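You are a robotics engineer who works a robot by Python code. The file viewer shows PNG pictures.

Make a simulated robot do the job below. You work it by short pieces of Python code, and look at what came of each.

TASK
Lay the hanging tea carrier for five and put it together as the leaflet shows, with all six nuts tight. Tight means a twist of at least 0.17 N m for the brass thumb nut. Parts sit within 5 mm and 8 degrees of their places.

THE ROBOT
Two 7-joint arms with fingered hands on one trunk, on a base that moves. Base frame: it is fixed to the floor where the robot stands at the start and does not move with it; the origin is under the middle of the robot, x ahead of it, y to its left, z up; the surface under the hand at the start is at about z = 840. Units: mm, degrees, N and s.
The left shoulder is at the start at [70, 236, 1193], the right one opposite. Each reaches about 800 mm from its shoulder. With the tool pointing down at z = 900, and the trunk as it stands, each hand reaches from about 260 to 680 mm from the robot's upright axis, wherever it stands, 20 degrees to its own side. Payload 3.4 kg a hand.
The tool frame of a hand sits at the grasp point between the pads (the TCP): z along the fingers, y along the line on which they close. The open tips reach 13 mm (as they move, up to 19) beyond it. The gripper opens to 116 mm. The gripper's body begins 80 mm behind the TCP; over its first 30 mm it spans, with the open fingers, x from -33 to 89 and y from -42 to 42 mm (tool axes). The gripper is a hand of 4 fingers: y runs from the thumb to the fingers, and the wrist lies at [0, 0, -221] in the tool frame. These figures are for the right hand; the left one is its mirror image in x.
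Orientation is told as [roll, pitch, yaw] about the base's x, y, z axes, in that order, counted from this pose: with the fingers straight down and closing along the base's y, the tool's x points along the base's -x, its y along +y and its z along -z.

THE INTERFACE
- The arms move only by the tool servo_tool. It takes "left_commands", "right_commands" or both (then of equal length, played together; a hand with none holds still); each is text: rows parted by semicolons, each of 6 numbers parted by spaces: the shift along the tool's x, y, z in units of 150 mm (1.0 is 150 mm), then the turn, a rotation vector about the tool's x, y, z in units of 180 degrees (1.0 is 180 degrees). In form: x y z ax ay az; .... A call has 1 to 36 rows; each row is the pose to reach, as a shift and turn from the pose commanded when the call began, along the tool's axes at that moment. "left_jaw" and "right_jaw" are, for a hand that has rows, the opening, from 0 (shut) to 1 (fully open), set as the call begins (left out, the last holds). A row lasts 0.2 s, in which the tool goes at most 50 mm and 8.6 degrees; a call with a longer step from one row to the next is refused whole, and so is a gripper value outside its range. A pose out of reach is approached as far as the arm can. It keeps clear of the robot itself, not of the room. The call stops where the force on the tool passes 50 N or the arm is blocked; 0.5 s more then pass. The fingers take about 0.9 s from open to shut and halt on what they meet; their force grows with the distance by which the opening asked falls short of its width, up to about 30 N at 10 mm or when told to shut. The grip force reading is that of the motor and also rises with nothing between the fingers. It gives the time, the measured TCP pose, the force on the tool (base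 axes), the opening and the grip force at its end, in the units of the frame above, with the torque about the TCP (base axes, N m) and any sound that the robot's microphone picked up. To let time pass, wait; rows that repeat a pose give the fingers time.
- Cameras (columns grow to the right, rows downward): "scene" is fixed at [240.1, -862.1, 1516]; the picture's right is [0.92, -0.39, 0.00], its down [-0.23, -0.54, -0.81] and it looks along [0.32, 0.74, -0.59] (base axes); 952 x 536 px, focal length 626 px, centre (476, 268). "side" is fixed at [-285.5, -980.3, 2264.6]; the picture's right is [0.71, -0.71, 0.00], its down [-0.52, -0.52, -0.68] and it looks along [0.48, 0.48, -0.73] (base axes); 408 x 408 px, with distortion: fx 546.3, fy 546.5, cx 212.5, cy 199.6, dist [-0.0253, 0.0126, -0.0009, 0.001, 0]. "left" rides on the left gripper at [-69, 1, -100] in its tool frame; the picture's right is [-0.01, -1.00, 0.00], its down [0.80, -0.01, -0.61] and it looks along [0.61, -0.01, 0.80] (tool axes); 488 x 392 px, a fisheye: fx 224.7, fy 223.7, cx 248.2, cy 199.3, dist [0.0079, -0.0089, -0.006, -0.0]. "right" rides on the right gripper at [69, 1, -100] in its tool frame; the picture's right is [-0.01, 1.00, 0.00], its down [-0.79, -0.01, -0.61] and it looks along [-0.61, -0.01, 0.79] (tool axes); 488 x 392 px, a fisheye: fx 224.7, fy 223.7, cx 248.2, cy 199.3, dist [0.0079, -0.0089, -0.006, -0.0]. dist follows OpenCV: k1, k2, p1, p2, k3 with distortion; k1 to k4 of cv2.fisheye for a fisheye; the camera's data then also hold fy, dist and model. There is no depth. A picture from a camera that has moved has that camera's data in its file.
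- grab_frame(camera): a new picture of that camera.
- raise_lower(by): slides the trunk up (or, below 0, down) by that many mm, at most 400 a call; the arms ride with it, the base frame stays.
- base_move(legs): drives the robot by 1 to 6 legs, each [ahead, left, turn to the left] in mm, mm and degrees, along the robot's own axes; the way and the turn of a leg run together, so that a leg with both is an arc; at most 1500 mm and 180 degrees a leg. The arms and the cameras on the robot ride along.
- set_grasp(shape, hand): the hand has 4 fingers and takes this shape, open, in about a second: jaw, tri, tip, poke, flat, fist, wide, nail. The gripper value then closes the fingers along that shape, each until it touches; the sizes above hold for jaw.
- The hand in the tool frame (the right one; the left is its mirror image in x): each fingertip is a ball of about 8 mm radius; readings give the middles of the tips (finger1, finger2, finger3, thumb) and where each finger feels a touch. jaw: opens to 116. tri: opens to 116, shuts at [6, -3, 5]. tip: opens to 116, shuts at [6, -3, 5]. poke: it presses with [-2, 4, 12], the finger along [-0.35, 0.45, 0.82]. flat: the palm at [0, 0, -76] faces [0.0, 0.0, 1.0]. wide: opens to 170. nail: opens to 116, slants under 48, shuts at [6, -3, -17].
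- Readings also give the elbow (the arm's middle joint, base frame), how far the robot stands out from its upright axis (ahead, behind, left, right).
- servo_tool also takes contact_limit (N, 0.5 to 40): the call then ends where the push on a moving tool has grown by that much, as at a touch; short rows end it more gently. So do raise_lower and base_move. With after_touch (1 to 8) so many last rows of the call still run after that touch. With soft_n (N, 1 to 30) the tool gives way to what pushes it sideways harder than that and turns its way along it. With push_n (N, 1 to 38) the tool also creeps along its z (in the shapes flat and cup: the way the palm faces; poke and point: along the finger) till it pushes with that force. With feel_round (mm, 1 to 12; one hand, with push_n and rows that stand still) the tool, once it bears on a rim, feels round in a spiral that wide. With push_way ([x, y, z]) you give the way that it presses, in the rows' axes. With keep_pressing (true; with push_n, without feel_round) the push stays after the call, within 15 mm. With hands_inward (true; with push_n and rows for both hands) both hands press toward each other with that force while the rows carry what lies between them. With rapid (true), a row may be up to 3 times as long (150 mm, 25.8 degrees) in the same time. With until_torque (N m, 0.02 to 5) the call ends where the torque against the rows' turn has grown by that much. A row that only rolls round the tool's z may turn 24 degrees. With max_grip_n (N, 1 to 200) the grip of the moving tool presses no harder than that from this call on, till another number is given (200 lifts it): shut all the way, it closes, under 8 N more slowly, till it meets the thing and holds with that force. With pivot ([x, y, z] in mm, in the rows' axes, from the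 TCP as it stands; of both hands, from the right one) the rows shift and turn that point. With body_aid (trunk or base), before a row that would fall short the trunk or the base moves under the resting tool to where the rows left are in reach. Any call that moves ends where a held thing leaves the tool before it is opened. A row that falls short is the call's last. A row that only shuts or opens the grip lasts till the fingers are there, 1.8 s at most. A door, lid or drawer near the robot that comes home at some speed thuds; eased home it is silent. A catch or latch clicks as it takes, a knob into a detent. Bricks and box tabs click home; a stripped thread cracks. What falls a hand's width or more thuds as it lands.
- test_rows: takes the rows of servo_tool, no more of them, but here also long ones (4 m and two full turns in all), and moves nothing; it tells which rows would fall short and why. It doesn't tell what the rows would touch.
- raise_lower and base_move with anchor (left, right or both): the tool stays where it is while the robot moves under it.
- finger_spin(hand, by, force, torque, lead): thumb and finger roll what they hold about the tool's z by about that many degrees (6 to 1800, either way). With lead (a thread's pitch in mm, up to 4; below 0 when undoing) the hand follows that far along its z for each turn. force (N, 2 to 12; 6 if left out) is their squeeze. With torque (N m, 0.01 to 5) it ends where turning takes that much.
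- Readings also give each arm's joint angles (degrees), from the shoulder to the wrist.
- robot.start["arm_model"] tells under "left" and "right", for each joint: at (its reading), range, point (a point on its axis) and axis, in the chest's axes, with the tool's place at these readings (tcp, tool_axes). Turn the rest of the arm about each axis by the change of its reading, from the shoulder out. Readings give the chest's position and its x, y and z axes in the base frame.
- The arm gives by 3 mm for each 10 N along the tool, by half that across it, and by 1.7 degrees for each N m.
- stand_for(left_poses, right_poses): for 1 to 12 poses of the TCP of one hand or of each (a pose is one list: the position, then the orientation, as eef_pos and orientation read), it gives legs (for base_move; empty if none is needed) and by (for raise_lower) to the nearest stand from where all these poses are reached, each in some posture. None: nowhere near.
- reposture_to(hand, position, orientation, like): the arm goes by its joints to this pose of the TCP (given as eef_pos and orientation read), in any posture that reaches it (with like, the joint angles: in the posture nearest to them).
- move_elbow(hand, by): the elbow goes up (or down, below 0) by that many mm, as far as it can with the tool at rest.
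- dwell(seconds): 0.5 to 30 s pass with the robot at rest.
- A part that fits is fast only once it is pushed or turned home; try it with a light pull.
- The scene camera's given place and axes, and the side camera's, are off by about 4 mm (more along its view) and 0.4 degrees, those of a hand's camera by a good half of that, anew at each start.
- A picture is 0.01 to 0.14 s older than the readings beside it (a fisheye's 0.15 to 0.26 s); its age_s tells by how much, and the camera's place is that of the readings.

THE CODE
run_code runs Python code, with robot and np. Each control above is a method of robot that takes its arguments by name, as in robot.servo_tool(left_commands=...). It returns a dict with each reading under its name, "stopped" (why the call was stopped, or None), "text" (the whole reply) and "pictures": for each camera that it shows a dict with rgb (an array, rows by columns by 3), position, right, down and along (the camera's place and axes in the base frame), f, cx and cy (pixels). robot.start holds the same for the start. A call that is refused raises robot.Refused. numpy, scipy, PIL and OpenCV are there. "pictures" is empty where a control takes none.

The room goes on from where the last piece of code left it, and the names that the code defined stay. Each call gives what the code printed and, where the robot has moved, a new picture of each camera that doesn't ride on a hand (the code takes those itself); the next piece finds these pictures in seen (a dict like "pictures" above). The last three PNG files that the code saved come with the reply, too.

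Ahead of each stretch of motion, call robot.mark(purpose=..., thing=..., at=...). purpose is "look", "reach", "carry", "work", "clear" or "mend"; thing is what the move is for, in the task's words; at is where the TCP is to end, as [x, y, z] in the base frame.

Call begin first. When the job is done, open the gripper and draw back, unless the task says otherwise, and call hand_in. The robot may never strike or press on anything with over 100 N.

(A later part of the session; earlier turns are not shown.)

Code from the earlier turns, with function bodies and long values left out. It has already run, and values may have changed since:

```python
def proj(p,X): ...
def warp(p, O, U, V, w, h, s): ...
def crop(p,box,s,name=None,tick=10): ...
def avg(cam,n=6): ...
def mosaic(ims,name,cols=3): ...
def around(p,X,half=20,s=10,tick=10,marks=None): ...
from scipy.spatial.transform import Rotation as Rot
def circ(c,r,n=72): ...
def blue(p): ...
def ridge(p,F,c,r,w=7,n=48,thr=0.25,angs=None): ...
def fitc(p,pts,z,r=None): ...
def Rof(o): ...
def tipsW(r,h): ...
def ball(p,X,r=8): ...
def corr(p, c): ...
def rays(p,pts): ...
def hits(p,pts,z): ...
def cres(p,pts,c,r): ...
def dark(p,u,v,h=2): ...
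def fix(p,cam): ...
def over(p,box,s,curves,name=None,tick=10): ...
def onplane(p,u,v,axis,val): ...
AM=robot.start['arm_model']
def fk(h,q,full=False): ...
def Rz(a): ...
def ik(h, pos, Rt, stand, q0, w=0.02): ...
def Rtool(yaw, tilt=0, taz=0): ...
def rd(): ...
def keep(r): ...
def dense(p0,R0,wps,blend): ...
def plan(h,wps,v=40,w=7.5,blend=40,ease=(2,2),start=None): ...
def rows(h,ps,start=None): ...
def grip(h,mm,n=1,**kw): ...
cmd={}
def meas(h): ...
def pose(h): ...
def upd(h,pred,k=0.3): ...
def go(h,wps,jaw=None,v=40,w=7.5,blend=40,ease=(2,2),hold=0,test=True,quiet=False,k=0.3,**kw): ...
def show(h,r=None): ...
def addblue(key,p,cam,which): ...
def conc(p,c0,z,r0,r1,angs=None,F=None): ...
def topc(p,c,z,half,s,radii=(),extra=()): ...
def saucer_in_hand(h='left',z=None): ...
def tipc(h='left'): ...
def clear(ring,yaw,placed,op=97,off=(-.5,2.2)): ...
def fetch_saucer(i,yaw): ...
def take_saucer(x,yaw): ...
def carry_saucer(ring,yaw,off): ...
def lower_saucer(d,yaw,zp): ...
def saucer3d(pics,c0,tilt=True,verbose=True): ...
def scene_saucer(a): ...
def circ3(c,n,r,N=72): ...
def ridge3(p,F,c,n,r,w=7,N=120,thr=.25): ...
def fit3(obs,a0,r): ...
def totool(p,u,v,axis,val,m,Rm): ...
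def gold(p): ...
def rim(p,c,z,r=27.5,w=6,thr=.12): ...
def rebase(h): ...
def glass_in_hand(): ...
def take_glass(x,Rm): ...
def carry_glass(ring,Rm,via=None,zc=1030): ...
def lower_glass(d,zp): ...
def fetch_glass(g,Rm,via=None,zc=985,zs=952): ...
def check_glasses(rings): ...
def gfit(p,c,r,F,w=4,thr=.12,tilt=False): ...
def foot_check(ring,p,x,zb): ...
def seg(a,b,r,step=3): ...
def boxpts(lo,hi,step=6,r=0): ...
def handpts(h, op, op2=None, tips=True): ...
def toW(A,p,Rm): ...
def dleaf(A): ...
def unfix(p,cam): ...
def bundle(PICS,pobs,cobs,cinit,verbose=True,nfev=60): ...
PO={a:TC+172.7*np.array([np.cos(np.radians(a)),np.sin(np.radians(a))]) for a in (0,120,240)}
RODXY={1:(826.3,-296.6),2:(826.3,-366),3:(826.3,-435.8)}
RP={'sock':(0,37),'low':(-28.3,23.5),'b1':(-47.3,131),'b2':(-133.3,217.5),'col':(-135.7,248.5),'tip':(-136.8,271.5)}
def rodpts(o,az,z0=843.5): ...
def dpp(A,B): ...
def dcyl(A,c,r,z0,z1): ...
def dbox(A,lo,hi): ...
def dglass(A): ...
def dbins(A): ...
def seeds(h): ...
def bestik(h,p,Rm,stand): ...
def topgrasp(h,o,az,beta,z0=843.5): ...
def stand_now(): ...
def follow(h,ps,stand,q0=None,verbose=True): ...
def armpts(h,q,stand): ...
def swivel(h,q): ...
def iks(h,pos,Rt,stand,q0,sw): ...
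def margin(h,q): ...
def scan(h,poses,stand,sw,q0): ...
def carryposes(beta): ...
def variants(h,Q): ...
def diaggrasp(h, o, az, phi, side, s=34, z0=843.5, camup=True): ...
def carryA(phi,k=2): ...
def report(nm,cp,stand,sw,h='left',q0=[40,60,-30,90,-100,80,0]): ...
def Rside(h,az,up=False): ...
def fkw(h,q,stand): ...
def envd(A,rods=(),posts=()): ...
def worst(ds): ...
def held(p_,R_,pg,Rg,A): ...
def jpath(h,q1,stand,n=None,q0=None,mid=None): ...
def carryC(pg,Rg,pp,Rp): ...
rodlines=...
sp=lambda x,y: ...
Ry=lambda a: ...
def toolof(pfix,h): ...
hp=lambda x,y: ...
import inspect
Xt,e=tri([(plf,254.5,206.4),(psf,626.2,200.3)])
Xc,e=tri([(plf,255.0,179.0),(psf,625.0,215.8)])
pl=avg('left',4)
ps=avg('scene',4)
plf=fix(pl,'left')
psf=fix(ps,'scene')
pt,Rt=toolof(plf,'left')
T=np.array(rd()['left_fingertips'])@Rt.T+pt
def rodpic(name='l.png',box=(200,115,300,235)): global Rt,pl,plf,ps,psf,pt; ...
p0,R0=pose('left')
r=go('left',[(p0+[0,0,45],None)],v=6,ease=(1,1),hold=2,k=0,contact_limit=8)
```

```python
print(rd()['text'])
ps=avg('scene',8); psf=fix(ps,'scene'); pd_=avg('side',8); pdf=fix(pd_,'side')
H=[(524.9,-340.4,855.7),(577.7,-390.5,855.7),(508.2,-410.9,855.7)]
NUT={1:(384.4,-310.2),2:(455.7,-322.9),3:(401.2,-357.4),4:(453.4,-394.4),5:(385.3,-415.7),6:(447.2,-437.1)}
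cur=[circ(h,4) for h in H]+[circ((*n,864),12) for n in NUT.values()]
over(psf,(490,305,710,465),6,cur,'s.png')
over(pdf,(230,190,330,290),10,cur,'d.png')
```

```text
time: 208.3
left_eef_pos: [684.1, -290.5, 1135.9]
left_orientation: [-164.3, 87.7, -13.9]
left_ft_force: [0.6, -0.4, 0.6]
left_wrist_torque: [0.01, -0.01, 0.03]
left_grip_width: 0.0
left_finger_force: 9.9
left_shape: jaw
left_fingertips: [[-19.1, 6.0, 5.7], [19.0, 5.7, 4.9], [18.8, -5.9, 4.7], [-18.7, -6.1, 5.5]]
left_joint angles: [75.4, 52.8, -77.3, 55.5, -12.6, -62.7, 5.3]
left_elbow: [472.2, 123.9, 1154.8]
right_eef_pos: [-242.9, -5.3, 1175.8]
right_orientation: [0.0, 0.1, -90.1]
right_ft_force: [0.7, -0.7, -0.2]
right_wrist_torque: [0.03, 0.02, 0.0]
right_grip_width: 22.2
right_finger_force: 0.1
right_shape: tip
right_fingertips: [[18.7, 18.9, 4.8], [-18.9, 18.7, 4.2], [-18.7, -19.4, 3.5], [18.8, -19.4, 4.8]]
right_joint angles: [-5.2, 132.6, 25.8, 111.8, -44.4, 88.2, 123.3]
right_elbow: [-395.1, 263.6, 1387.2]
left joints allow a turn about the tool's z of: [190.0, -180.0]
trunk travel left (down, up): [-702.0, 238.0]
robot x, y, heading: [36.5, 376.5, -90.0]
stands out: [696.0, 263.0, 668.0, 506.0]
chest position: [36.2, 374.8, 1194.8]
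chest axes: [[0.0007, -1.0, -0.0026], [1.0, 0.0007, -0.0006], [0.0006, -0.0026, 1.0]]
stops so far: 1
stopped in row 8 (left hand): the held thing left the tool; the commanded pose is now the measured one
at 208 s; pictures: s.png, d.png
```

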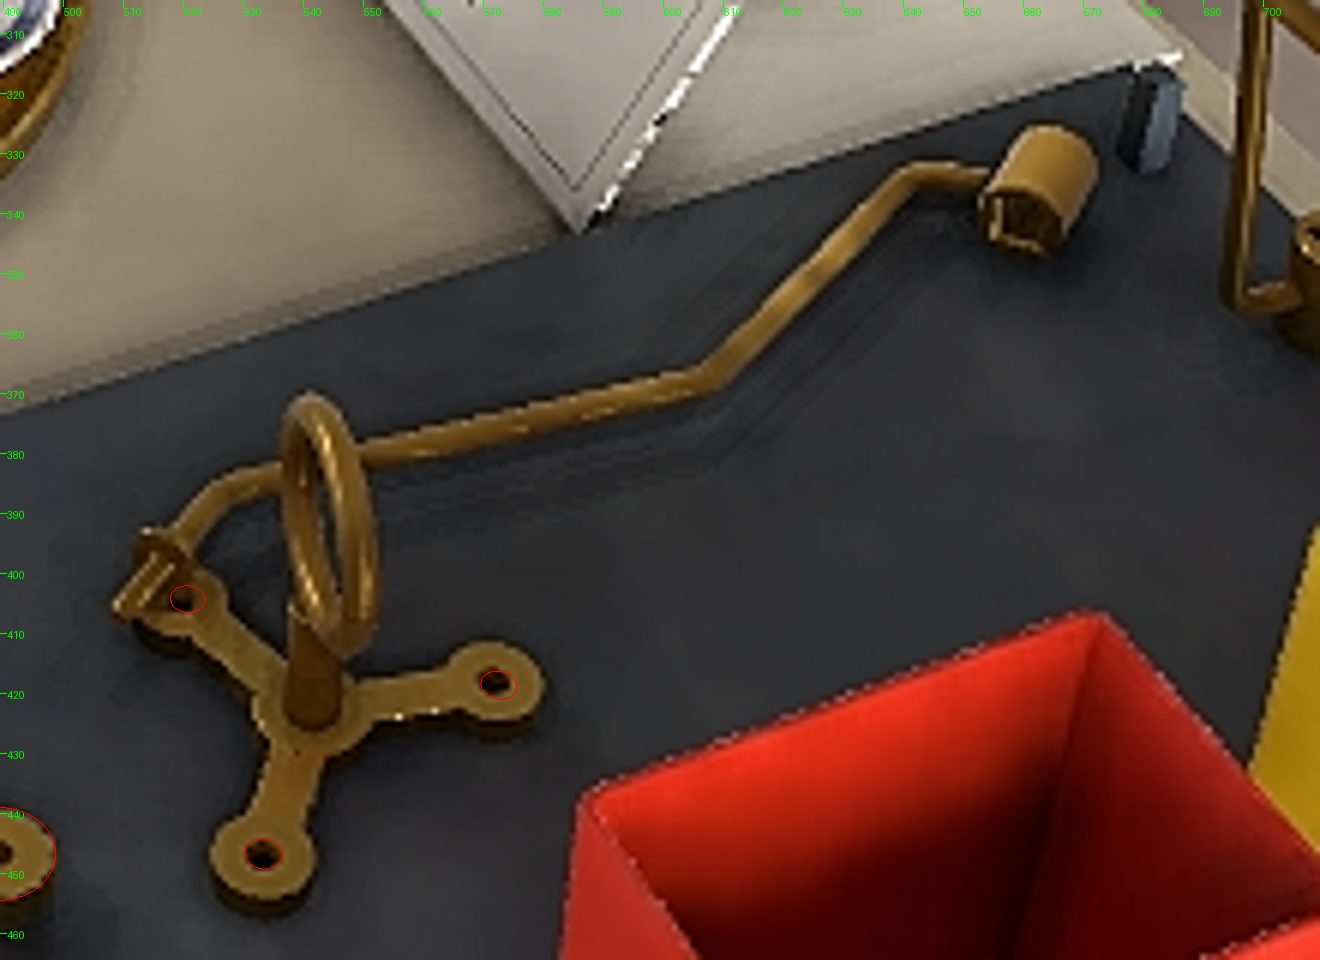

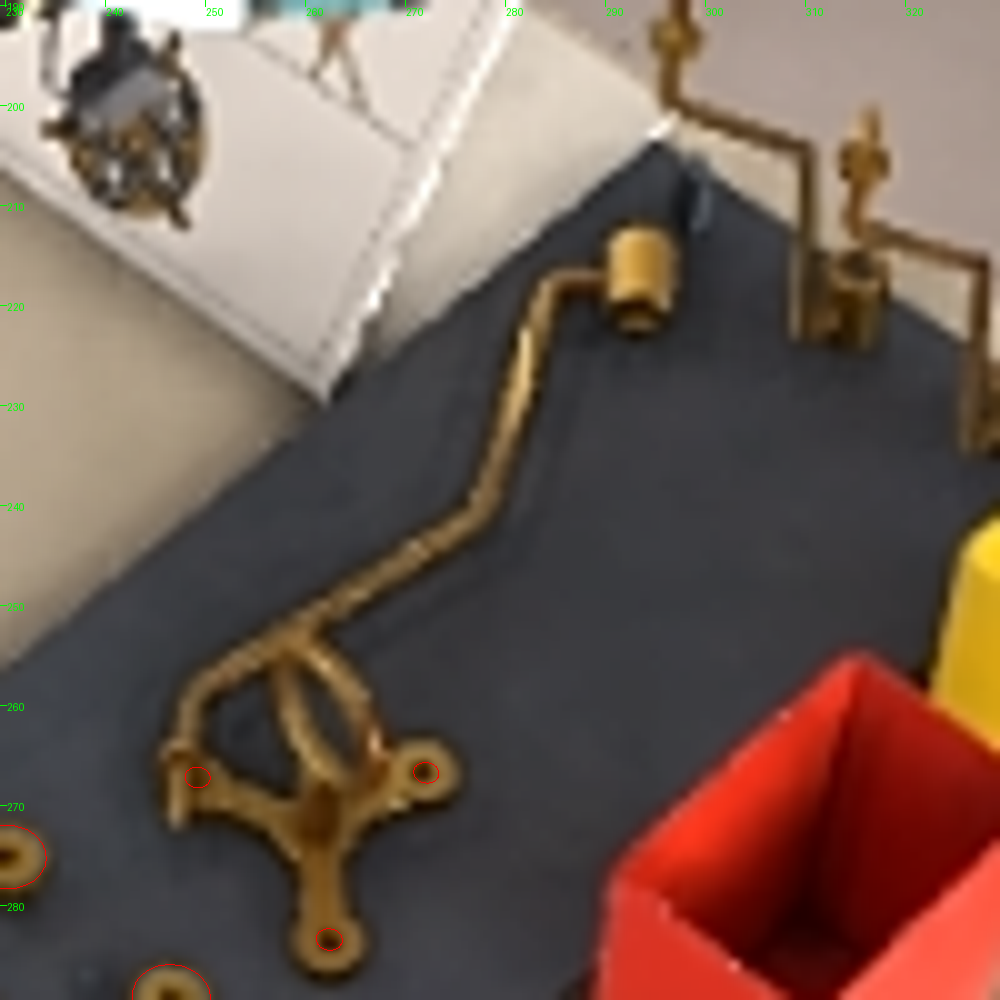

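```python
from scipy.optimize import least_squares
# upright rod model (lean removed)
RU={k:(Ry(1.7)@np.array([v[0],0,v[1]-18])+[0,0,18]) for k,v in RP.items()}
RU['sock']=np.array([0,0,35.5]); RU['bot']=np.zeros(3)
print({k:v.round(1) for k,v in RU.items()})
obs=[('low',psf,641.5,333.3),('b1',psf,607.3,367.6),('b2',psf,526.3,385.2),('col',psf,516.5,396.5),('tip',psf,509.3,406.2),('sock',psf,659.3,341.3),
     ('low',pdf,284.3,217.5),('b1',pdf,277.3,240.7),('b2',pdf,248.5,258.7),('tip',pdf,247.2,271.5),('sock',pdf,293,220.7)]
R0f=np.array([[np.cos(np.radians(315)),np.sin(np.radians(315)),0],[0,0,1],[np.cos(np.radians(225)),np.sin(np.radians(225)),0]]).T
def fr(x):
    Rm=Rot.from_rotvec(x[3:]).as_matrix()@R0f
    e=[(proj(p,(x[:3]+Rm@RU[k])[None])[0]-[u,v]) for k,p,u,v in obs]
    return np.r_[np.ravel(e),((x[:3]+Rm@[0,0,5])[2]-855)*1,((x[:3]+Rm@RU['col'])[2]-863.7)*1]
s=least_squares(fr,[800,-300,855,0,0,0]); F1p=s.x[:3]; F1R=Rot.from_rotvec(s.x[3:]).as_matrix()@R0f
print(s.fun.round(1)); print(F1p,F1R.round(3)); print({k:(F1p+F1R@v).round(1) for k,v in RU.items()})
def rodU():
    return np.vstack([seg((0,0,6),(0,0,31),12),seg((0,0,23.5),RU['low'],3.5),seg(RU['low'],RU['b1'],3.5),seg(RU['b1'],RU['b2'],3.5),seg(RU['b2'],RU['tip']-[0,0,3],3.5),np.c_[circ(RU['col'],7,12),np.full(13,2.)]])
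RODU=rodU(); FALL=toW(RODU,F1p,F1R)
for s_ in (26,34,44,54,64):
    for phi in (85,90,97,105):
        pg_,Rg_=diaggrasp('left',RODXY[2],0,phi,1,s_); A=toW(handpts('left',24),pg_,Rg_)
        pa,Ra=diaggrasp('left',PO[0],0,phi,1,s_); B=toW(handpts('left',24),pa,Ra)
        pg3,Rg3=diaggrasp('right',RODXY[3],0,phi,-1,s_); C=toW(handpts('right',24),pg3,Rg3)
        pc,Rc=diaggrasp('right',PO[240],240,phi,-1,s_); D=toW(handpts('right',24),pc,Rc)
        print(s_,phi,'pick2 leaf',round(dleaf(A)),'| A glass',round(dglass(B)),'leaf',round(dleaf(B)),'| pick3 bins',round(dbins(C)),'| C glass',round(dglass(D)),'rodA',round(dpp(D,rodpts(PO[0],0))))
```

```text
{'sock': array([ 0. ,  0. , 35.5]), 'low': array([-28.1,   0. ,  24.3]), 'b1': array([-43.9,   0. , 132.4]), 'b2': array([-127.3,    0. ,  221.4]), 'col': array([-128.8,    0. ,  252.4]), 'tip': array([-129.2,    0. ,  275.4]), 'bot': array([0., 0., 0.])}
[ 1.   0.1  0.2 -0.   1.7 -0.1  0.   0.8 -1.2  0.8 -1.2  0.3 -0.1  0.3
 -0.3 -1.1  0.2 -0.8 -1.2 -1.1 -0.8 -0.4  0.1  0.3]
[ 801.7466194  -291.79719385  854.56371183] [[ 0.583  0.01  -0.813]
 [-0.803  0.158 -0.574]
 [ 0.123  0.987  0.1  ]]
{'sock': array([ 772.9, -312.2,  858.1]), 'low': array([ 765.6, -283.2,  853.5]), 'b1': array([ 668.6, -332.5,  862.4]), 'b2': array([ 547.7, -316.6,  861.1]), 'col': array([ 521.6, -333.2,  864. ]), 'tip': array([ 502.6, -346.1,  866.3]), 'bot': array([ 801.7, -291.8,  854.6])}
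26 85 pick2 leaf 18 | A glass 52 leaf 172 | pick3 bins 9 | C glass 52 rodA 52
26 90 pick2 leaf 22 | A glass 50 leaf 176 | pick3 bins 7 | C glass 51 rodA 51
26 97 pick2 leaf 25 | A glass 48 leaf 179 | pick3 bins -12 | C glass 47 rodA 50
26 105 pick2 leaf 29 | A glass 43 leaf 183 | pick3 bins -34 | C glass 36 rodA 49
34 85 pick2 leaf 10 | A glass 46 leaf 164 | pick3 bins 3 | C glass 47 rodA 58
34 90 pick2 leaf 14 | A glass 44 leaf 168 | pick3 bins 1 | C glass 45 rodA 57
34 97 pick2 leaf 17 | A glass 42 leaf 171 | pick3 bins -17 | C glass 42 rodA 56
34 105 pick2 leaf 21 | A glass 37 leaf 175 | pick3 bins -39 | C glass 30 rodA 56
44 85 pick2 leaf 1 | A glass 39 leaf 155 | pick3 bins -3 | C glass 40 rodA 67
44 90 pick2 leaf 4 | A glass 37 leaf 158 | pick3 bins -5 | C glass 38 rodA 66
44 97 pick2 leaf 8 | A glass 34 leaf 162 | pick3 bins -25 | C glass 35 rodA 65
44 105 pick2 leaf 12 | A glass 29 leaf 165 | pick3 bins -46 | C glass 23 rodA 64
54 85 pick2 leaf -9 | A glass 32 leaf 145 | pick3 bins -10 | C glass 33 rodA 75
54 90 pick2 leaf -4 | A glass 30 leaf 149 | pick3 bins -12 | C glass 32 rodA 75
54 97 pick2 leaf -1 | A glass 27 leaf 152 | pick3 bins -32 | C glass 28 rodA 74
54 105 pick2 leaf 2 | A glass 21 leaf 156 | pick3 bins -50 | C glass 16 rodA 73
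64 85 pick2 leaf -19 | A glass 25 leaf 136 | pick3 bins -10 | C glass 28 rodA 84
64 90 pick2 leaf -13 | A glass 22 leaf 139 | pick3 bins -19 | C glass 27 rodA 84
64 97 pick2 leaf -6 | A glass 20 leaf 142 | pick3 bins -39 | C glass 22 rodA 83
64 105 pick2 leaf -1 | A glass 14 leaf 146 | pick3 bins -50 | C glass 10 rodA 82
at 208 s; pictures: none, as the robot has not moved
```

```python
S_,PHI=36,92
pg2,Rg2=diaggrasp('left',RODXY[2],0,PHI,1,S_); pa,Ra=diaggrasp('left',PO[0],0,PHI,1,S_)
pg3,Rg3=diaggrasp('left',RODXY[3],0,PHI,1,S_); pc,Rc=diaggrasp('left',PO[240],240,PHI,1,S_)
print(pg2,Rg2.round(3),pa,pc, 'swivel now',swivel('left',rd()['left_joint angles']))
cp=[(pg2,Rg2),(pg2+[0,0,50],Rg2),(pg2+[-100,100,60],Rg2),(pa+[0,0,60],Ra),(pa,Ra)]
for y in (80,130,180,230):
    for sw in (0,25,50):
        report('2A',cp,(36.5,y,-90,1194),sw)
cp=[(pg3,Rg3),(pg3+[0,0,50],Rg3),((600,-400,1100),Rz(-30)@Rg3),((480,-300,1100),Rz(-75)@Rg3),(pc+[0,0,60],Rc),(pc,Rc)]
for y in (-100,-200,-300):
    for z in (1300,1370,1425):
        for sw in (40,70,90):
            report('3C',cp,(36.5,y,-90,z),sw)
```

```text
[ 718.29533061 -362.50213211 1035.38435693] [[ 0.705  0.709  0.025]
 [ 0.     0.035 -0.999]
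 [-0.709  0.705  0.025]] [ 541.89533061  -52.70213211 1035.38435693] [ 447.88157715 -113.97673376 1035.38435693] swivel now -5.240975632124092
2A (36.5, 80, -90, 1194) 0 mg -17 first [-55.  64.  45.  75.  14.  36. 105.] last [-78.  -7.  66. 118. -14.  63. 117.] q5 -14.0 14.0 q7 105.0 123.0 glass 101 low 975
2A (36.5, 80, -90, 1194) 25 mg -33 first [  90.  106. -122.   75.   49.   44.   86.] last [  83.  176. -126.  118.   12.   62.   94.] q5 12.0 52.0 q7 77.0 99.0 glass 115 low 975
2A (36.5, 80, -90, 1194) 50 mg -21 first [  24.  103.  -77.   75. -105.  -57. -102.] last [  65.  161. -134.  118. -146.  -70. -107.] q5 -146.0 -104.0 q7 -115.0 -99.0 glass 115 low 975
2A (36.5, 130, -90, 1194) 0 mg -17 first [-39.  71.  29.  68.  17.  34. 104.] last [-78.  -1.  62. 123. -11.  52. 114.] q5 -11.0 18.0 q7 102.0 121.0 glass 102 low 975
2A (36.5, 130, -90, 1194) 25 mg -27 first [ 101.   97. -132.   68. -128.  -42.  -94.] last [  82.  169. -126.  123. -162.  -54.  -92.] q5 -162.0 -117.0 q7 -110.0 -86.0 glass 115 low 975
2A (36.5, 130, -90, 1194) 50 mg -15 first [ -14.  100.  -37.   68. -101.  -54. -101.] last [  63.  155. -131.  123. -137.  -64. -113.] q5 -137.0 -96.0 q7 -118.0 -99.0 glass 115 low 975
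2A (36.5, 180, -90, 1194) 0 mg -18 first [ -7.  75.  -2.  58.  19.  34. 104.] last [-79.   7.  59. 126.  -7.  42. 109.] q5 -7.0 29.0 q7 93.0 117.0 glass 101 low 975
2A (36.5, 180, -90, 1194) 25 mg -19 first [  36.   86.  -67.   58. -126.  -41.  -92.] last [  81.  160. -126.  126. -151.  -46. -101.] q5 -151.0 -108.0 q7 -117.0 -89.0 glass 114 low 975
2A (36.5, 180, -90, 1194) 50 mg -8 first [ -60.  102.    9.   58. -100.  -52.  -98.] last [  60.  147. -126.  126. -126.  -60. -121.] q5 -126.0 -88.0 q7 -121.0 -96.0 glass 115 low 975
2A (36.5, 230, -90, 1194) 0 mg -18 first [  34.   71.  -43.   43. -161.  -36.  -75.] last [ 102.  163. -124.  127. -178.  -32.  -79.] q5 -178.0 -139.0 q7 -97.0 -69.0 glass 100 low 975
2A (36.5, 230, -90, 1194) 25 mg -9 first [  65.   74.  -95.   43. -128.  -42.  -86.] last [  81.  150. -124.  127. -137.  -41. -113.] q5 -137.0 -100.0 q7 -121.0 -84.0 glass 109 low 975
2A (36.5, 230, -90, 1194) 50 mg -22 first [ -88.  110.   36.   43. -101.  -49.  -91.] last [  56.  138. -119.  127. -113.  -58. -129.] q5 -113.0 -82.0 q7 -129.0 -90.0 glass 113 low 975
3C (36.5, -100, -90, 1300) 40 mg -10 first [ 109.  111. -157.   66.   52.   64.   79.] last [  95.  115. -146.   87.  -48.  122.   69.] q5 -48.0 53.0 q7 69.0 90.0 glass 106 low 975
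3C (36.5, -100, -90, 1300) 70 mg -2 first [  75.   96. -149.   66.   80.   78.   73.] last [  38.  100. -112.   87.  -33.  110.   53.] q5 -33.0 81.0 q7 53.0 76.0 glass 106 low 975
3C (36.5, -100, -90, 1300) 90 mg 1 first [-62.  96. -28.  66.  97.  88.  72.] last [-39. 103. -50.  87. -21. 104.  41.] q5 -21.0 97.0 q7 40.0 73.0 glass 106 low 975
3C (36.5, -100, -90, 1370) 40 mg -15 first [-31.  65. -16.  44.  49.  71.  81.] last [-54.  65.   2.  71. -54. 121.  63.] q5 -54.0 51.0 q7 63.0 86.0 glass 106 low 975
3C (36.5, -100, -90, 1370) 70 mg -98 first [ 171.  106. -245.   44.   78.   80.   77.] last [-31.  82. -44.  71. -35. 110.  50.] q5 -35.0 79.0 q7 50.0 77.0 glass 106 low 975
3C (36.5, -100, -90, 1370) 90 mg -77 first [  21.   75. -112.   44.  -83.  -88. -104.] last [  58.   80. -149.   71. -201. -104. -140.] q5 -201.0 -83.0 q7 -140.0 -104.0 glass 106 low 975
3C (36.5, -100, -90, 1425) 40 unreachable
3C (36.5, -100, -90, 1425) 70 unreachable
3C (36.5, -100, -90, 1425) 90 unreachable
3C (36.5, -200, -90, 1300) 40 mg -15 first [ 103.  124. -149.   65.   40.   72.   84.] last [  93.  131. -144.   87.  -66.  127.   59.] q5 -66.0 42.0 q7 59.0 91.0 glass 106 low 975
3C (36.5, -200, -90, 1300) 70 mg -12 first [  86.  108. -159.   65.   68.   84.   75.] last [  69.  113. -145.   87.  -49.  111.   47.] q5 -49.0 69.0 q7 47.0 76.0 glass 106 low 975
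3C (36.5, -200, -90, 1300) 90 mg -12 first [  68.   98. -159.   65.   85.   94.   73.] last [  36.  102. -127.   87.  -37.  102.   37.] q5 -37.0 85.0 q7 36.0 73.0 glass 106 low 975
3C (36.5, -200, -90, 1370) 40 mg -19 first [-48.  57.   4.  43.  38.  79.  85.] last [-67.  51.  17.  71. -72. 125.  54.] q5 -72.0 40.0 q7 54.0 88.0 glass 106 low 975
3C (36.5, -200, -90, 1370) 70 mg -40 first [-43.  68. -29.  44.  67.  87.  79.] last [-71.  70.  -3.  71. -51. 110.  45.] q5 -51.0 68.0 q7 45.0 79.0 glass 106 low 975
3C (36.5, -200, -90, 1370) 90 mg -73 first [-26.  74. -63.  44.  86.  94.  77.] last [-56.  81. -34.  71. -37. 103.  37.] q5 -37.0 86.0 q7 37.0 77.0 glass 106 low 975
3C (36.5, -200, -90, 1425) 40 unreachable
3C (36.5, -200, -90, 1425) 70 unreachable
3C (36.5, -200, -90, 1425) 90 unreachable
3C (36.5, -300, -90, 1300) 40 mg -20 first [ 104.  133. -148.   55.   31.   84.   90.] last [  94.  143. -143.   80.  -87.  131.   43.] q5 -87.0 32.0 q7 43.0 93.0 glass 106 low 975
3C (36.5, -300, -90, 1300) 70 mg -20 first [  95.  119. -167.   55.   58.   93.   81.] last [  79.  126. -155.   80.  -66.  113.   38.] q5 -66.0 59.0 q7 37.0 81.0 glass 106 low 975
3C (36.5, -300, -90, 1300) 90 mg -36 first [  93.  110. -183.   55.   75.  101.   78.] last [  69.  113. -161.   80.  -52.  103.   31.] q5 -52.0 75.0 q7 30.0 78.0 glass 106 low 975
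3C (36.5, -300, -90, 1370) 40 mg -18 first [-45.  50.   6.  25.  29.  95.  92.] last [-69.  40.  23.  63. -93. 127.  38.] q5 -93.0 30.0 q7 38.0 92.0 glass 106 low 975
3C (36.5, -300, -90, 1370) 70 mg -31 first [-43.  56. -24.  25.  58.  99.  88.] last [-74.  56.   2.  63. -68. 112.  35.] q5 -68.0 58.0 q7 35.0 88.0 glass 106 low 975
3C (36.5, -300, -90, 1370) 90 mg -40 first [-38.  60. -48.  25.  77. 103.  86.] last [-71.  67. -18.  63. -52. 104.  30.] q5 -52.0 77.0 q7 30.0 86.0 glass 106 low 975
3C (36.5, -300, -90, 1425) 40 unreachable
3C (36.5, -300, -90, 1425) 70 unreachable
3C (36.5, -300, -90, 1425) 90 unreachable
at 208 s; pictures: none, as the robot has not moved
```

```python
for h in ('left','right'):
    print(h); 
    for k,v in AM[h].items(): print('  ',k,np.round(v,3).tolist())
    p,R_,pts=fk(h,np.zeros(7),True); print(p.round(1),R_.round(3),pts.round(1))
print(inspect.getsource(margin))
```

```text
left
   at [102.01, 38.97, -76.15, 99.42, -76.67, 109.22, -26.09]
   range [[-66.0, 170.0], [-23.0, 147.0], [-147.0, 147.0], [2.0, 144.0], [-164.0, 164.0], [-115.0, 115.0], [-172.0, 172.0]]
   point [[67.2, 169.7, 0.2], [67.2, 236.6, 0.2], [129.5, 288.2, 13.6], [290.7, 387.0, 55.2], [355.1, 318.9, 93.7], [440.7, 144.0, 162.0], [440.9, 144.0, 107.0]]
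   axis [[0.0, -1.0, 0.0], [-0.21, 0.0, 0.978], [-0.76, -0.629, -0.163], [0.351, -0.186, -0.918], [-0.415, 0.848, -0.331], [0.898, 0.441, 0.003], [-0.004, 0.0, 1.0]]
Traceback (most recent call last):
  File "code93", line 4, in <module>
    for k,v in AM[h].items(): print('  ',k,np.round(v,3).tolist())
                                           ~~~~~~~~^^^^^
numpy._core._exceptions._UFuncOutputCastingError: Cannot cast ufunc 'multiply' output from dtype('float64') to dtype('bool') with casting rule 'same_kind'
at 208 s; pictures: none, as the robot has not moved
```

```python
for h in ('left','right'):
    print(h,AM[h]['range'],[k for k in AM[h]])
    p,R_,pts=fk(h,np.zeros(7),True); print(p.round(1),R_.round(3),pts.round(1))
    m=AM[h]; Rm=np.eye(3); ax=[]
    for i in range(7):
        a=np.array(m['axis'][i]); a/=np.linalg.norm(a); ax.append(Rm@a); Rm=Rm@Rot.from_rotvec(a*np.radians(-m['at'][i])).as_matrix()
    print(np.round(ax,3))
```

```text
left [[-66.0, 170.0], [-23.0, 147.0], [-147.0, 147.0], [2.0, 144.0], [-164.0, 164.0], [-115.0, 115.0], [-172.0, 172.0]] ['at', 'range', 'point', 'axis', 'slides', 'tcp', 'tool_axes']
[  69.1  236.3 -798.2] [[ 0.     1.     0.002]
 [ 1.    -0.    -0.   ]
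 [-0.     0.002 -1.   ]] [[ 6.720e+01  1.697e+02  2.000e-01]
 [ 6.720e+01  2.366e+02  2.000e-01]
 [ 6.740e+01  2.366e+02 -8.180e+01]
 [ 9.650e+01  2.365e+02 -2.732e+02]
 [ 6.810e+01  2.364e+02 -3.705e+02]
 [ 6.860e+01  2.364e+02 -5.768e+02]
 [ 6.870e+01  2.363e+02 -6.318e+02]]
[[ 0.    -1.     0.   ]
 [ 1.     0.     0.002]
 [-0.002  0.     1.   ]
 [-0.    -1.     0.   ]
 [-0.002  0.     1.   ]
 [-0.    -1.     0.   ]
 [-0.002  0.     1.   ]]
right [[-66.0, 170.0], [-23.0, 147.0], [-147.0, 147.0], [2.0, 144.0], [-164.0, 164.0], [-115.0, 115.0], [-172.0, 172.0]] ['at', 'range', 'point', 'axis', 'slides', 'tcp', 'tool_axes']
[  69.1 -235.9 -798.3] [[ 0.     1.     0.002]
 [ 1.    -0.    -0.   ]
 [-0.     0.002 -1.   ]] [[ 6.720e+01 -1.687e+02  3.000e-01]
 [ 6.720e+01 -2.356e+02  3.000e-01]
 [ 6.740e+01 -2.357e+02 -8.170e+01]
 [ 9.650e+01 -2.357e+02 -2.732e+02]
 [ 6.810e+01 -2.358e+02 -3.704e+02]
 [ 6.850e+01 -2.358e+02 -5.768e+02]
 [ 6.870e+01 -2.359e+02 -6.318e+02]]
[[ 0.    -1.     0.   ]
 [-1.    -0.    -0.002]
 [ 0.002 -0.    -1.   ]
 [ 0.    -1.     0.   ]
 [ 0.002 -0.    -1.   ]
 [-0.    -1.     0.   ]
 [ 0.002 -0.    -1.   ]]
at 208 s; pictures: none, as the robot has not moved
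```

```python
import warnings; warnings.filterwarnings('ignore')
RG_=np.array(AM['left']['range']); T0=np.array([[0,1,0],[1,0,0],[0,0,-1.]])
_a=np.array([29.3,0,-273.4]); _b=np.array([-28,0,-303.6]); _q4=np.linspace(12,150,1381)
_w=_a+Rot.from_rotvec(np.outer(np.radians(_q4),[0,-1,0])).apply(_b); _d=np.linalg.norm(_w,axis=1)
SW=np.arange(-90,131,5.)
def aik(h,pos,Rm,stand,sw=SW):
    s=1 if h=='left' else -1
    Rb=Rz(stand[2]); p=Rb.T@(np.array(pos)-[stand[0]+2,stand[1],stand[3]]); Rr=Rb.T@Rm
    S=np.array([67.2,s*236.2,0.2]); W=p-221.4*Rr[:,2]-S; d=np.linalg.norm(W)
    if d>_d[0] or d<_d[-1]: return None
    q4=np.interp(-d,-_d,_q4); R4=Rot.from_rotvec([0,-np.radians(q4),0]).as_matrix(); w=_a+R4@_b; w/=np.linalg.norm(w)
    e0=_a-w*(_a@w); e0/=np.linalg.norm(e0); B0=np.array([w,e0,np.cross(w,e0)]).T
    a=W/d; side=np.cross([0,0,1.],a)*s; side/=np.linalg.norm(side); up=np.cross(a,side)*s
    e=np.outer(np.cos(np.radians(sw)),side)+np.outer(np.sin(np.radians(sw)),up)
    B=np.stack([np.tile(a,(len(sw),1)),e,np.cross(a,e)],-1); Ru=B@B0.T
    u=Rot.from_matrix(Ru).as_euler('YXZ',degrees=True)*[-1,s,s]
    Rw=np.transpose(Ru@R4,(0,2,1))@Rr@T0.T
    v=Rot.from_matrix(Rw).as_euler('ZYZ',degrees=True)*[s,-1,s]
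    Q=np.zeros((2,2,len(sw),7))
    for i in (0,1):
        for j in (0,1):
            A=np.c_[u,np.full(len(sw),q4),v]
            if i: A[:,0]+=180; A[:,1]=180-A[:,1]; A[:,2]+=180
            if j: A[:,4]+=180; A[:,5]*=-1; A[:,6]+=180
            c=RG_.mean(1); A=(A-c+180)%360-180+c; Q[i,j]=A
    return Q.reshape(-1,7)
def mgs(Q,sing=True):
    m=np.minimum(Q-RG_[:,0],RG_[:,1]-Q); m[:,3]=np.minimum((Q[:,3]-22)*1.0,144-Q[:,3]); m=m.min(1)
    return np.minimum(m,np.abs(Q[:,1]-90)+5) if sing else m
def dp(h,ps,stands,q0=None,step=22):
    if not isinstance(stands[0],(tuple,list,np.ndarray)): stands=[stands]*len(ps)
    prev=None; back=[]; Qs=[]
    for (p_,R_),st in zip(ps,stands):
        Q=aik(h,p_,R_,st)
        if Q is None: return -99,None
        m=mgs(Q); ok=m>-10; Q=Q[ok]; m=m[ok]
        if not len(Q): return -98,None
        if prev is None:
            val=m.copy() if q0 is None else np.where(np.abs(Q-q0).max(1)<step,m,-97); cost=np.zeros(len(Q)) if q0 is None else ((Q-q0)**2).sum(1)
        else:
            D=np.abs(Q[:,None]-prev[None]); V=np.where(D.max(2)<step,np.minimum(val[None],m[:,None]),-97)
            C=cost[None]+(D**2).sum(2); k=(np.floor(np.minimum(V,25)/2)*1e6-C).argmax(1); i=np.arange(len(Q)); val=V[i,k]; cost=C[i,k]; back.append(k)
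        prev=Q; Qs.append(Q)
    k=(np.floor(np.minimum(val,25)/2)*1e6-cost).argmax(); best=val[k]; out_=[Qs[-1][k]]
    for b,Q in zip(back[::-1],Qs[-2::-1]): k=b[k]; out_.append(Q[k])
    return best,np.array(out_[::-1])
def xmax(hd): 
    c,s=abs(np.cos(np.radians(hd))),abs(np.sin(np.radians(hd))); return 255-(118*(c+s)+100)
q=np.array(rd()['left_joint angles']); Q=aik('left',*meas('left'),stand_now(),np.array([swivel('left',q)])); print(q,Q.round(1))
def pathof(start,wps): return [start]+plan('left',wps,v=30,w=6,ease=(0,0),start=start)
P2=pathof((pg2,Rg2),[(pg2+[0,0,50],Rg2,15),(pg2+[-100,100,60],Rg2),(pa+[0,0,60],Ra,15),(pa,Ra)])
P3=pathof((pg3,Rg3),[(pg3+[0,0,50],Rg3,15),((600,-400,1100),Rz(-30)@Rg3),((480,-300,1100),Rz(-75)@Rg3),(pc+[0,0,60],Rc,15),(pc,Rc)])
import time; t0=time.time()
for nm,P_ in(('2A',P2),('3C',P3)):
    res=[]
    for hd in (-90,-75,-60,-45,-30,-15,0):
        for y in range(-500,301,100):
            for z in (1100,1194,1290,1370):
                b,Q=dp('left',P_,(xmax(hd),y,hd,z))
                if b>-10: res.append((round(b),hd,y,z,Q[0].round(),Q[-1].round()))
    res.sort(key=lambda a:-a[0]); print(nm,time.time()-t0)
    for a in res[:14]: print('  ',*a)
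```

```text
[ 75.4  52.8 -77.3  55.5 -12.6 -62.7   5.3] [[  75.5   52.2  -77.3   54.2  -12.6  -62.     5.4]
 [  75.5   52.2  -77.3   54.2  167.4   62.  -174.6]
 [-104.5  127.8  102.7   54.2  -12.6  -62.     5.4]
 [-104.5  127.8  102.7   54.2  167.4   62.  -174.6]]
2A 5.224088907241821
   25 -60 -100 1194 [ 19.  36.  29.  66. 106. -67. -34.] [-38.  14.  76. 104. 133. -90. -33.]
   25 -45 -100 1100 [ 48.  29.   5.  55.  99. -65. -26.] [-14.  27.  64. 112. 121. -88.  -9.]
   24 -60 -100 1100 [ 21.  43.  26.  74. 106. -63. -19.] [-34.  19.  87. 111. 133. -91. -14.]
   24 -60 0 1194 [ 39.  25.  28.  52.  89. -66. -38.] [-17.   6.  71. 115. 111. -90. -21.]
   23 -60 -100 1290 [ 26.  29.  37.  46.  98. -75. -52.] [-37.  13.  66.  90. 130. -92. -49.]
   22 -75 0 1194 [  6.  38.  41.  71. 109. -58. -32.] [-44.  -1.  82. 113. 134. -82. -34.]
   22 -45 -200 1100 [ 36.  38.  14.  65. 106. -72. -23.] [-36.  36.  75.  98. 141. -91. -22.]
   22 -45 -200 1194 [ 33.  32.  19.  56. 104. -75. -37.] [-40.  33.  63.  91. 141. -92. -40.]
   21 -45 -100 1194 [ 47.  21.  18.  43.  90. -71. -42.] [-16.  18.  59. 105. 117. -92. -24.]
   21 -30 -200 1100 [ 58.  22.  -4.  44. 102. -72. -32.] [ -2.  36.  49.  99. 124. -94. -13.]
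   20 -75 0 1290 [ 17.  29.  50.  53.  97. -70. -49.] [-35.  -3.  77.  99. 125. -90. -47.]
   19 -75 0 1100 [ 11.  42.  44.  80.  98. -61. -15.] [-22.   8. 102. 121. 123. -96.  -4.]
   18 -75 -100 1100 [-19.  47.  59.  86. 121. -59. -20.] [-47.   5. 104. 105. 144. -96. -20.]
   18 -60 0 1100 [ 42.  30.  23.  62.  86. -65. -22.] [ -7.  13.  77. 122. 109. -94.  -1.]
3C 8.995124101638794
   -1 -90 -200 1290 [  41.   97. -136.   67.   90.   97.   73.] [  31.  104. -121.   89.  -37.  102.   37.]
   -2 -90 -100 1290 [152.  84. 122.  68.  93.  85.  72.] [160.  77. 115.  89. -24. 105.  44.]
   -2 -90 0 1290 [159.  94. 146.  60.  72.  62.  76.] [156.  84. 139.  81. -23. 115.  62.]
   -2 -90 0 1370 [ 19.  65. -81.  29.  72.  70.  83.] [  43.   77. -114.   63.  -23.  114.   56.]
   -4 -90 -100 1370 [-27.  69. -29.  44.  59.  74.  79.] [-43.  80. -28.  71. -38. 111.  53.]
   -4 -75 -200 1290 [ 17.  89. -82.  62.  66.  76.  79.] [-19. 100. -54.  85. -39. 113.  49.]
   -5 -75 -100 1290 [ -9.  52.  16.  57. -20.  52. 114.] [-69. 116. -10.  80. -18. 112.  47.]
   -6 -90 -200 1370 [ 146.  144. -131.   44.  157.  -77.  -75.] [  37.   82. -142.   71.  158.  -97. -153.]
   -6 -75 -300 1290 [-32.  92. -54.  58.  78.  94.  79.] [  5. 100. -90.  83. -46. 107.  36.]
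   -6 -75 -100 1370 [ 36.  56. -99.  20.  67.  75.  89.] [  55.   71. -123.   61.  -33.  117.   55.]
   -7 -90 -100 1194 [ 22. 113. -94.  83.  81.  75.  76.] [ 19. 120. -90. 103. -30. 115.  53.]
   -8 -90 -300 1290 [ 106.  138. -140.   58.   21.   81.   95.] [  73.  123. -153.   82.  -62.  111.   36.]
   -8 -90 -200 1194 [  31.  117. -114.   83.   78.   88.   77.] [  12.  122. -104.  103.  -38.  106.   34.]
   -8 -90 0 1194 [-13. 109. -56.  76.  91.  69.  76.] [-11. 116. -57.  96. -14. 117.  58.]
at 208 s; pictures: none, as the robot has not moved
```

```python
uU=(RU['b1']-RU['low']); uU/=np.linalg.norm(uU); nO=np.array([uU[2],0,-uU[0]])
def upgrasp(h,zc,psi,camup=True,side=1):
    # in the rod frame: TCP position and axes
    w=np.cos(np.radians(psi))*nO+np.sin(np.radians(psi))*np.array([0,side,0.]); z=-w; x=uU*(1 if (h=='right')==camup else -1)
    Rm=np.array([x,np.cross(z,x),z]).T; c=RU['low']+uU*(zc-RU['low'][2])/uU[2]
    return c-Rm@[0,0,4.0],Rm
uD=RU['b2']-RU['b1']; uD/=np.linalg.norm(uD); nD=np.array([uD[2],0,-uD[0]])
def dgrasp(h,s,psi,side,camup=True):
    w=np.cos(np.radians(psi))*nD+np.sin(np.radians(psi))*np.array([0,side,0.]); z=-w; x=uD*(1 if (h=='right')==camup else -1)
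    Rm=np.array([x,np.cross(z,x),z]).T
    return RU['b2']-uD*s-Rm@[0,0,4.5],Rm
def at(g,p,Rm): return p+Rm@g[0],Rm@g[1]
def postF(a): return np.array([*PO[a],843.5]),Rz(a)
def pegF(k): return np.array([*RODXY[k],843.5]),Ry(-1.7)
for psi in (60,67,75):
  for cu in (True,False):
    g=upgrasp('left',108,psi,cu); A=toW(handpts('left',24),*at(g,F1p,F1R)); B=toW(handpts('left',22),*at(g,*postF(120)))
    print(psi,cu,{k:round(v) for k,v in envd(A,rods=(3,)).items()},{k:round(v) for k,v in envd(B,posts=(0,)).items()},'self',round(dpp(toW(handpts('left',24,tips=False),*g),RODU)))
for s_ in (30,36):
  for psi in (70,75,80,85):
    g=dgrasp('right',s_,psi,-1); A=toW(handpts('right',24),*at(g,*pegF(3))); B=toW(handpts('right',24),*at(g,*postF(240)))
    print(s_,psi,'bins',round(dbins(A)),{k:round(v) for k,v in envd(B,posts=(0,120)).items()},at(g,*pegF(3))[0]-221*at(g,*pegF(3))[1][:,2])
def best1(h,pose_,hds,ys,zs,xs=(None,)):
    res=[]
    for hd in hds:
        for y in ys:
            for z in zs:
                for x in xs:
                    st=(xmax(hd) if x is None else x,y,hd,z); Q=aik(h,*pose_,st)
                    if Q is None: continue
                    m=mgs(Q); m[Q[:,1]>85]-=30; k=m.argmax(); res.append((round(m[k]),np.round(st),Q[k].round()))
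    res.sort(key=lambda a:-a[0]); return res
g1=upgrasp('left',108,67,True)
print('pick fallen'); [print('  ',*a) for a in best1('left',at(g1,F1p,F1R),(-60,-45,-30,-15,0),range(-600,1,100),(1100,1194))[:10]]
print('place B'); [print('  ',*a) for a in best1('left',at(g1,*postF(120)),(-60,-45,-30,-15,0),range(-600,1,100),(1100,1194,1300),(None,-100,-200))[:14]]
g3=dgrasp('right',33,78,-1)
print('pick 3'); [print('  ',*a) for a in best1('right',at(g3,*pegF(3)),(0,15,30,45,60),range(-800,-100,100),(1100,1194))[:12]]
print('place C'); [print('  ',*a) for a in best1('right',at(g3,*postF(240)),(0,15,30,45,60),range(-600,500,100),(1100,1194,1300),(None,-100,-200))[:14]]
```

```text
60 True {'leaf': 18, 'glass': 187, 'bins': 79, 'table': -2, 'spider': 77, 'rod3': 7} {'leaf': 278, 'glass': 8, 'bins': 514, 'table': 63, 'spider': 370, 'post0': 156} self 19
60 False {'leaf': 18, 'glass': 187, 'bins': 83, 'table': -2, 'spider': 86, 'rod3': 7} {'leaf': 278, 'glass': 8, 'bins': 514, 'table': 20, 'spider': 370, 'post0': 156} self 19
67 True {'leaf': 15, 'glass': 182, 'bins': 93, 'table': 1, 'spider': 74, 'rod3': 22} {'leaf': 276, 'glass': 6, 'bins': 508, 'table': 61, 'spider': 365, 'post0': 155} self 18
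67 False {'leaf': 15, 'glass': 182, 'bins': 100, 'table': 1, 'spider': 85, 'rod3': 22} {'leaf': 276, 'glass': 6, 'bins': 508, 'table': 19, 'spider': 365, 'post0': 155} self 18
75 True {'leaf': 12, 'glass': 176, 'bins': 109, 'table': 3, 'spider': 71, 'rod3': 41} {'leaf': 274, 'glass': 4, 'bins': 503, 'table': 59, 'spider': 359, 'post0': 154} self 18
75 False {'leaf': 12, 'glass': 176, 'bins': 109, 'table': 3, 'spider': 85, 'rod3': 41} {'leaf': 274, 'glass': 4, 'bins': 503, 'table': 17, 'spider': 359, 'post0': 154} self 18
30 70 bins 10 {'leaf': 290, 'glass': 61, 'bins': 362, 'table': 152, 'spider': 254, 'post0': 62, 'post120': 42} [ 768.31147421 -647.70068599 1094.09516607]
30 75 bins 9 {'leaf': 289, 'glass': 58, 'bins': 363, 'table': 149, 'spider': 255, 'post0': 61, 'post120': 40} [ 755.0064464  -653.61627383 1080.86704594]
30 80 bins 7 {'leaf': 287, 'glass': 55, 'bins': 364, 'table': 146, 'spider': 256, 'post0': 60, 'post120': 38} [ 741.38642474 -657.8741483  1067.32575273]
30 85 bins 6 {'leaf': 286, 'glass': 53, 'bins': 365, 'table': 144, 'spider': 257, 'post0': 59, 'post120': 37} [ 727.55506583 -660.44190442 1053.57434387]
36 70 bins 6 {'leaf': 290, 'glass': 56, 'bins': 359, 'table': 147, 'spider': 250, 'post0': 66, 'post120': 47} [ 772.54179961 -647.70068599 1089.84024575]
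36 75 bins 5 {'leaf': 288, 'glass': 53, 'bins': 359, 'table': 144, 'spider': 251, 'post0': 65, 'post120': 45} [ 759.23677181 -653.61627383 1076.61212562]
36 80 bins 4 {'leaf': 287, 'glass': 51, 'bins': 360, 'table': 142, 'spider': 252, 'post0': 64, 'post120': 44} [ 745.61675015 -657.8741483  1063.07083241]
36 85 bins 2 {'leaf': 285, 'glass': 49, 'bins': 362, 'table': 139, 'spider': 253, 'post0': 63, 'post120': 43} [ 731.78539123 -660.44190442 1049.31942355]
pick fallen
   38 [  -6. -600.  -60. 1100.] [131.  53. 107.  60.  22.  68.  87.]
   34 [  -6. -500.  -60. 1100.] [123.  38. 113.  70.  29.  67.  92.]
   28 [ -12. -400.  -45. 1194.] [  85.   60. -109.   50.  100.  -86.  -30.]
   27 [  -6. -400.  -60. 1100.] [120.  27. 120.  72.  31.  69. 102.]
   24 [ -12. -600.  -45. 1100.] [114.  36. 123.  54.  28.  73.  92.]
   23 [  -6. -600.  -60. 1194.] [109.  60. 124.  53.  29.  62.  87.]
   23 [ -12. -500.  -45. 1194.] [  91.   72. -119.   53.  101.  -83.  -39.]
   21 [  -6. -500.  -60. 1194.] [109.  45. 126.  65.  32.  60.  94.]
   21 [  -6. -300.  -60. 1100.] [115.  20. 126.  66.  32.  74. 114.]
   21 [  -6. -300.  -60. 1194.] [  97.   74. -124.   60.  105.  -83.  -21.]
place B
   59 [-100 -600    0 1100] [ -1.  36.  48.  83.  88. -43.  25.]
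   58 [-200 -300    0 1300] [  4.  37. -26.  82.  98.  27.  26.]
   56 [-200 -500    0 1100] [  6.  36.  25.  88.  66. -27.  49.]
   55 [-200 -200    0 1300] [ 11.  33. -41.  86. 109.  40.  13.]
   54 [-200 -500    0 1194] [  6.  31.  22.  76.  96. -20.  13.]
   53 [-100 -600  -15 1100] [-13.  31.  77.  84.  90. -53.  21.]
   52 [-200 -500  -15 1194] [-14.  29.  48.  83. 103. -24.  10.]
   51 [-200 -400    0 1194] [-2. 29. 11. 93. 33. -9. 78.]
   50 [-100 -500    0 1300] [-16.  38.  13.  73.   1.  22. 121.]
   50 [-200 -400    0 1300] [   5.   44.  -21.   72. -108.  -21. -121.]
   49 [-100 -600  -15 1194] [ -1.  26.  81.  71.  87. -60.   1.]
   49 [-200 -500  -15 1100] [ -6.  27.  57.  95.  71. -39.  38.]
   49 [-200 -100  -15 1300] [ -5.  27. -26.  95. 106.  49.   4.]
   48 [-100 -600    0 1194] [  8.  26.  53.  70.  90. -49.   2.]
pick 3
   39 [  -6. -700.   60. 1100.] [ 33.  55.  11.  61. 112. -75. -20.]
   35 [  -6. -600.   60. 1194.] [  4.  58.  25.  59. 129. -78. -37.]
   34 [  -6. -600.   60. 1100.] [ 10.  61.  31.  66. 121. -81. -22.]
   32 [  -6. -700.   60. 1194.] [ 30.  42.  24.  54.  99. -81. -32.]
   29 [ -12. -500.   45. 1100.] [ 43.  62. -11.  51. 132. -86. -31.]
   29 [  -6. -500.   60. 1194.] [-21.  65.  38.  55. -36.  86. 135.]
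   27 [ -12. -600.   45. 1100.] [ 52.  41.   5.  49. 101. -87. -25.]
   26 [  -6. -500.   60. 1100.] [-22.  67.  53.  62. 138. -87. -30.]
   23 [  -6. -800.   60. 1100.] [ 57.  34.  20.  45.  78. -81. -24.]
   20 [ -12. -500.   45. 1194.] [ 38.  47.  14.  42. 106. -95. -40.]
   18 [ -12. -600.   45. 1194.] [ 49.  31.  24.  40.  82. -93. -38.]
   18 [ -12. -400.   45. 1100.] [ 44.  74. -23.  40. -33.  96. 140.]
place C
   58 [-200  400    0 1300] [  9.  35.   0.  82. -22. -19. 105.]
   52 [-200  300    0 1300] [  8.  29.  -8.  92. -35. -33. 113.]
   52 [-200  400   15 1300] [-14.  31.  31.  92.  -9. -17.  90.]
   49 [-200  400    0 1194] [ 14.  29.  13.  95.   6. -34.  67.]
   48 [-200  200    0 1300] [ 13.  26. -24.  96. -43. -48. 121.]
   44 [-200  100    0 1300] [ 22.  21. -41.  92. -48. -61. 126.]
   44 [-200  400    0 1100] [ 27.  23.  19. 100.  10. -50.  50.]
   41 [-200    0   15 1300] [ 15.  20. -35.  99. -54. -74. 126.]
   41 [-200  400   30 1300] [-23.  18.  59.  95.  32. -15.  45.]
   40 [-100  400    0 1300] [-10.  18.  24. 104.  11. -19.  57.]
   40 [-200  300   15 1300] [-11.  18.  24. 104. -24. -26.  92.]
   40 [-200  400   45 1194] [ -3.  17. 101. 104.  46. -51.   9.]
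   39 [-200  100    0 1194] [ 26.  18. -33. 105. -38. -68. 106.]
   39 [-200  300    0 1194] [ 13.  16.   6. 105. -13. -42.  73.]
at 208 s; pictures: none, as the robot has not moved
```

```python
g2=dgrasp('left',36,92,1); pg2,Rg2=at(g2,*pegF(2)); pa,Ra=at(g2,*postF(0))
ST2=(-8,-90,-60,1194)
def rel(pose_,stA,stB):
    # pose riding with the base from stand A to stand B
    Rr=Rz(stB[2]-stA[2]); return Rr@(pose_[0]-[stA[0],stA[1],stA[3]])+[stB[0],stB[1],stB[3]],Rr@pose_[1]
st0=stand_now(); pre=(pg2+[-22,62,8],Rg2); pre0=rel(pre,ST2,st0); print(pg2,pre0[0])
Q=aik('left',*pre0,st0); m=mgs(Q)
for sw_,q_,m_ in zip(np.tile(SW,4),Q,m):
    if m_>12 and sw_%10==0: print(sw_,q_.round(),round(m_))
def rodsnow(A): 
    d=envd(A,rods=(2,3)); d['fall']=dpp(A,FALL); return d
q1=Q[(np.tile(SW,4)==-20)&(Q[:,5]<0)&(Q[:,1]<90)][0]
cmd['left']=meas('left')
wp=jpath('left',q1,st0); HP=handpts('left',26)
print(worst([rodsnow(toW(HP,a,b)) for a,b,_ in wp])); print([a.round() for a,b,_ in wp[::4]])
ps_=plan('left',wp,v=45,w=8); print(len(ps_)); print(robot.test_rows(left_commands=rows('left',ps_))['text'])
```

```text
[ 717.73658912 -361.50274128 1035.35182838] [ 538.90239311 -158.50299067 1044.15182838]
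-90.0 [ 19.  24.  50.  77.  89. -82. -27.] 33
-80.0 [ 14.  28.  45.  77.  97. -76. -28.] 39
-70.0 [  8.  33.  40.  77. 106. -71. -29.] 44
-60.0 [  4.  39.  35.  77. 114. -65. -31.] 50
-50.0 [ -1.  44.  31.  77. 124. -60. -34.] 40
-40.0 [ -6.  50.  26.  77. 134. -55. -39.] 30
-30.0 [-10.  56.  22.  77. 146. -52. -44.] 18
-90.0 [ 19.  24.  50.  77. -91.  82. 153.] 19
-80.0 [ 14.  28.  45.  77. -83.  76. 152.] 20
-70.0 [  8.  33.  40.  77. -74.  71. 151.] 21
-60.0 [  4.  39.  35.  77. -66.  65. 149.] 23
-50.0 [ -1.  44.  31.  77. -56.  60. 146.] 26
-40.0 [ -6.  50.  26.  77. -46.  55. 141.] 31
-30.0 [-10.  56.  22.  77. -34.  52. 136.] 36
-20.0 [-15.  62.  19.  77. -22.  49. 129.] 33
-10.0 [-19.  68.  15.  77.  -8.  47. 121.] 27
0.0 [-24.  75.  12.  77.   5.  47. 113.] 20
10.0 [-30.  81.  11.  77.  18.  48. 105.] 14
40.0 [ -31.  101.  -11.   77. -127.  -59.  -92.] 16
50.0 [ -37.  107.  -13.   77. -117.  -64.  -96.] 22
60.0 [ -42.  113.  -16.   77. -108.  -69.  -98.] 24
70.0 [ -46.  120.  -20.   77.  -99.  -75. -100.] 20
80.0 [ -51.  126.  -23.   77.  -91.  -81. -100.] 15
40.0 [-31. 101. -11.  77.  53.  59.  88.] 16
50.0 [-37. 107. -13.  77.  63.  64.  84.] 22
60.0 [-42. 113. -16.  77.  72.  69.  82.] 24
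70.0 [-46. 120. -20.  77.  81.  75.  80.] 20
80.0 [-51. 126. -23.  77.  89.  81.  80.] 15
{'leaf': 49, 'glass': -16, 'bins': 186, 'table': -36, 'spider': 76, 'rod2': 44, 'rod3': 111, 'fall': 58}
[array([ 684., -286., 1091.]), array([ 648., -254.,  935.]), array([ 577., -219.,  847.]), array([ 513., -196.,  835.]), array([ 487., -184.,  884.]), array([ 504., -173.,  969.])]
23
every row is in reach
left fingertips at the last pose, as now bent (base frame): [[529.0, -157.0, 1062.0], [553.0, -171.0, 1035.0], [545.0, -167.0, 1026.0], [521.0, -153.0, 1053.0]]
at 208 s; pictures: scene, side
```

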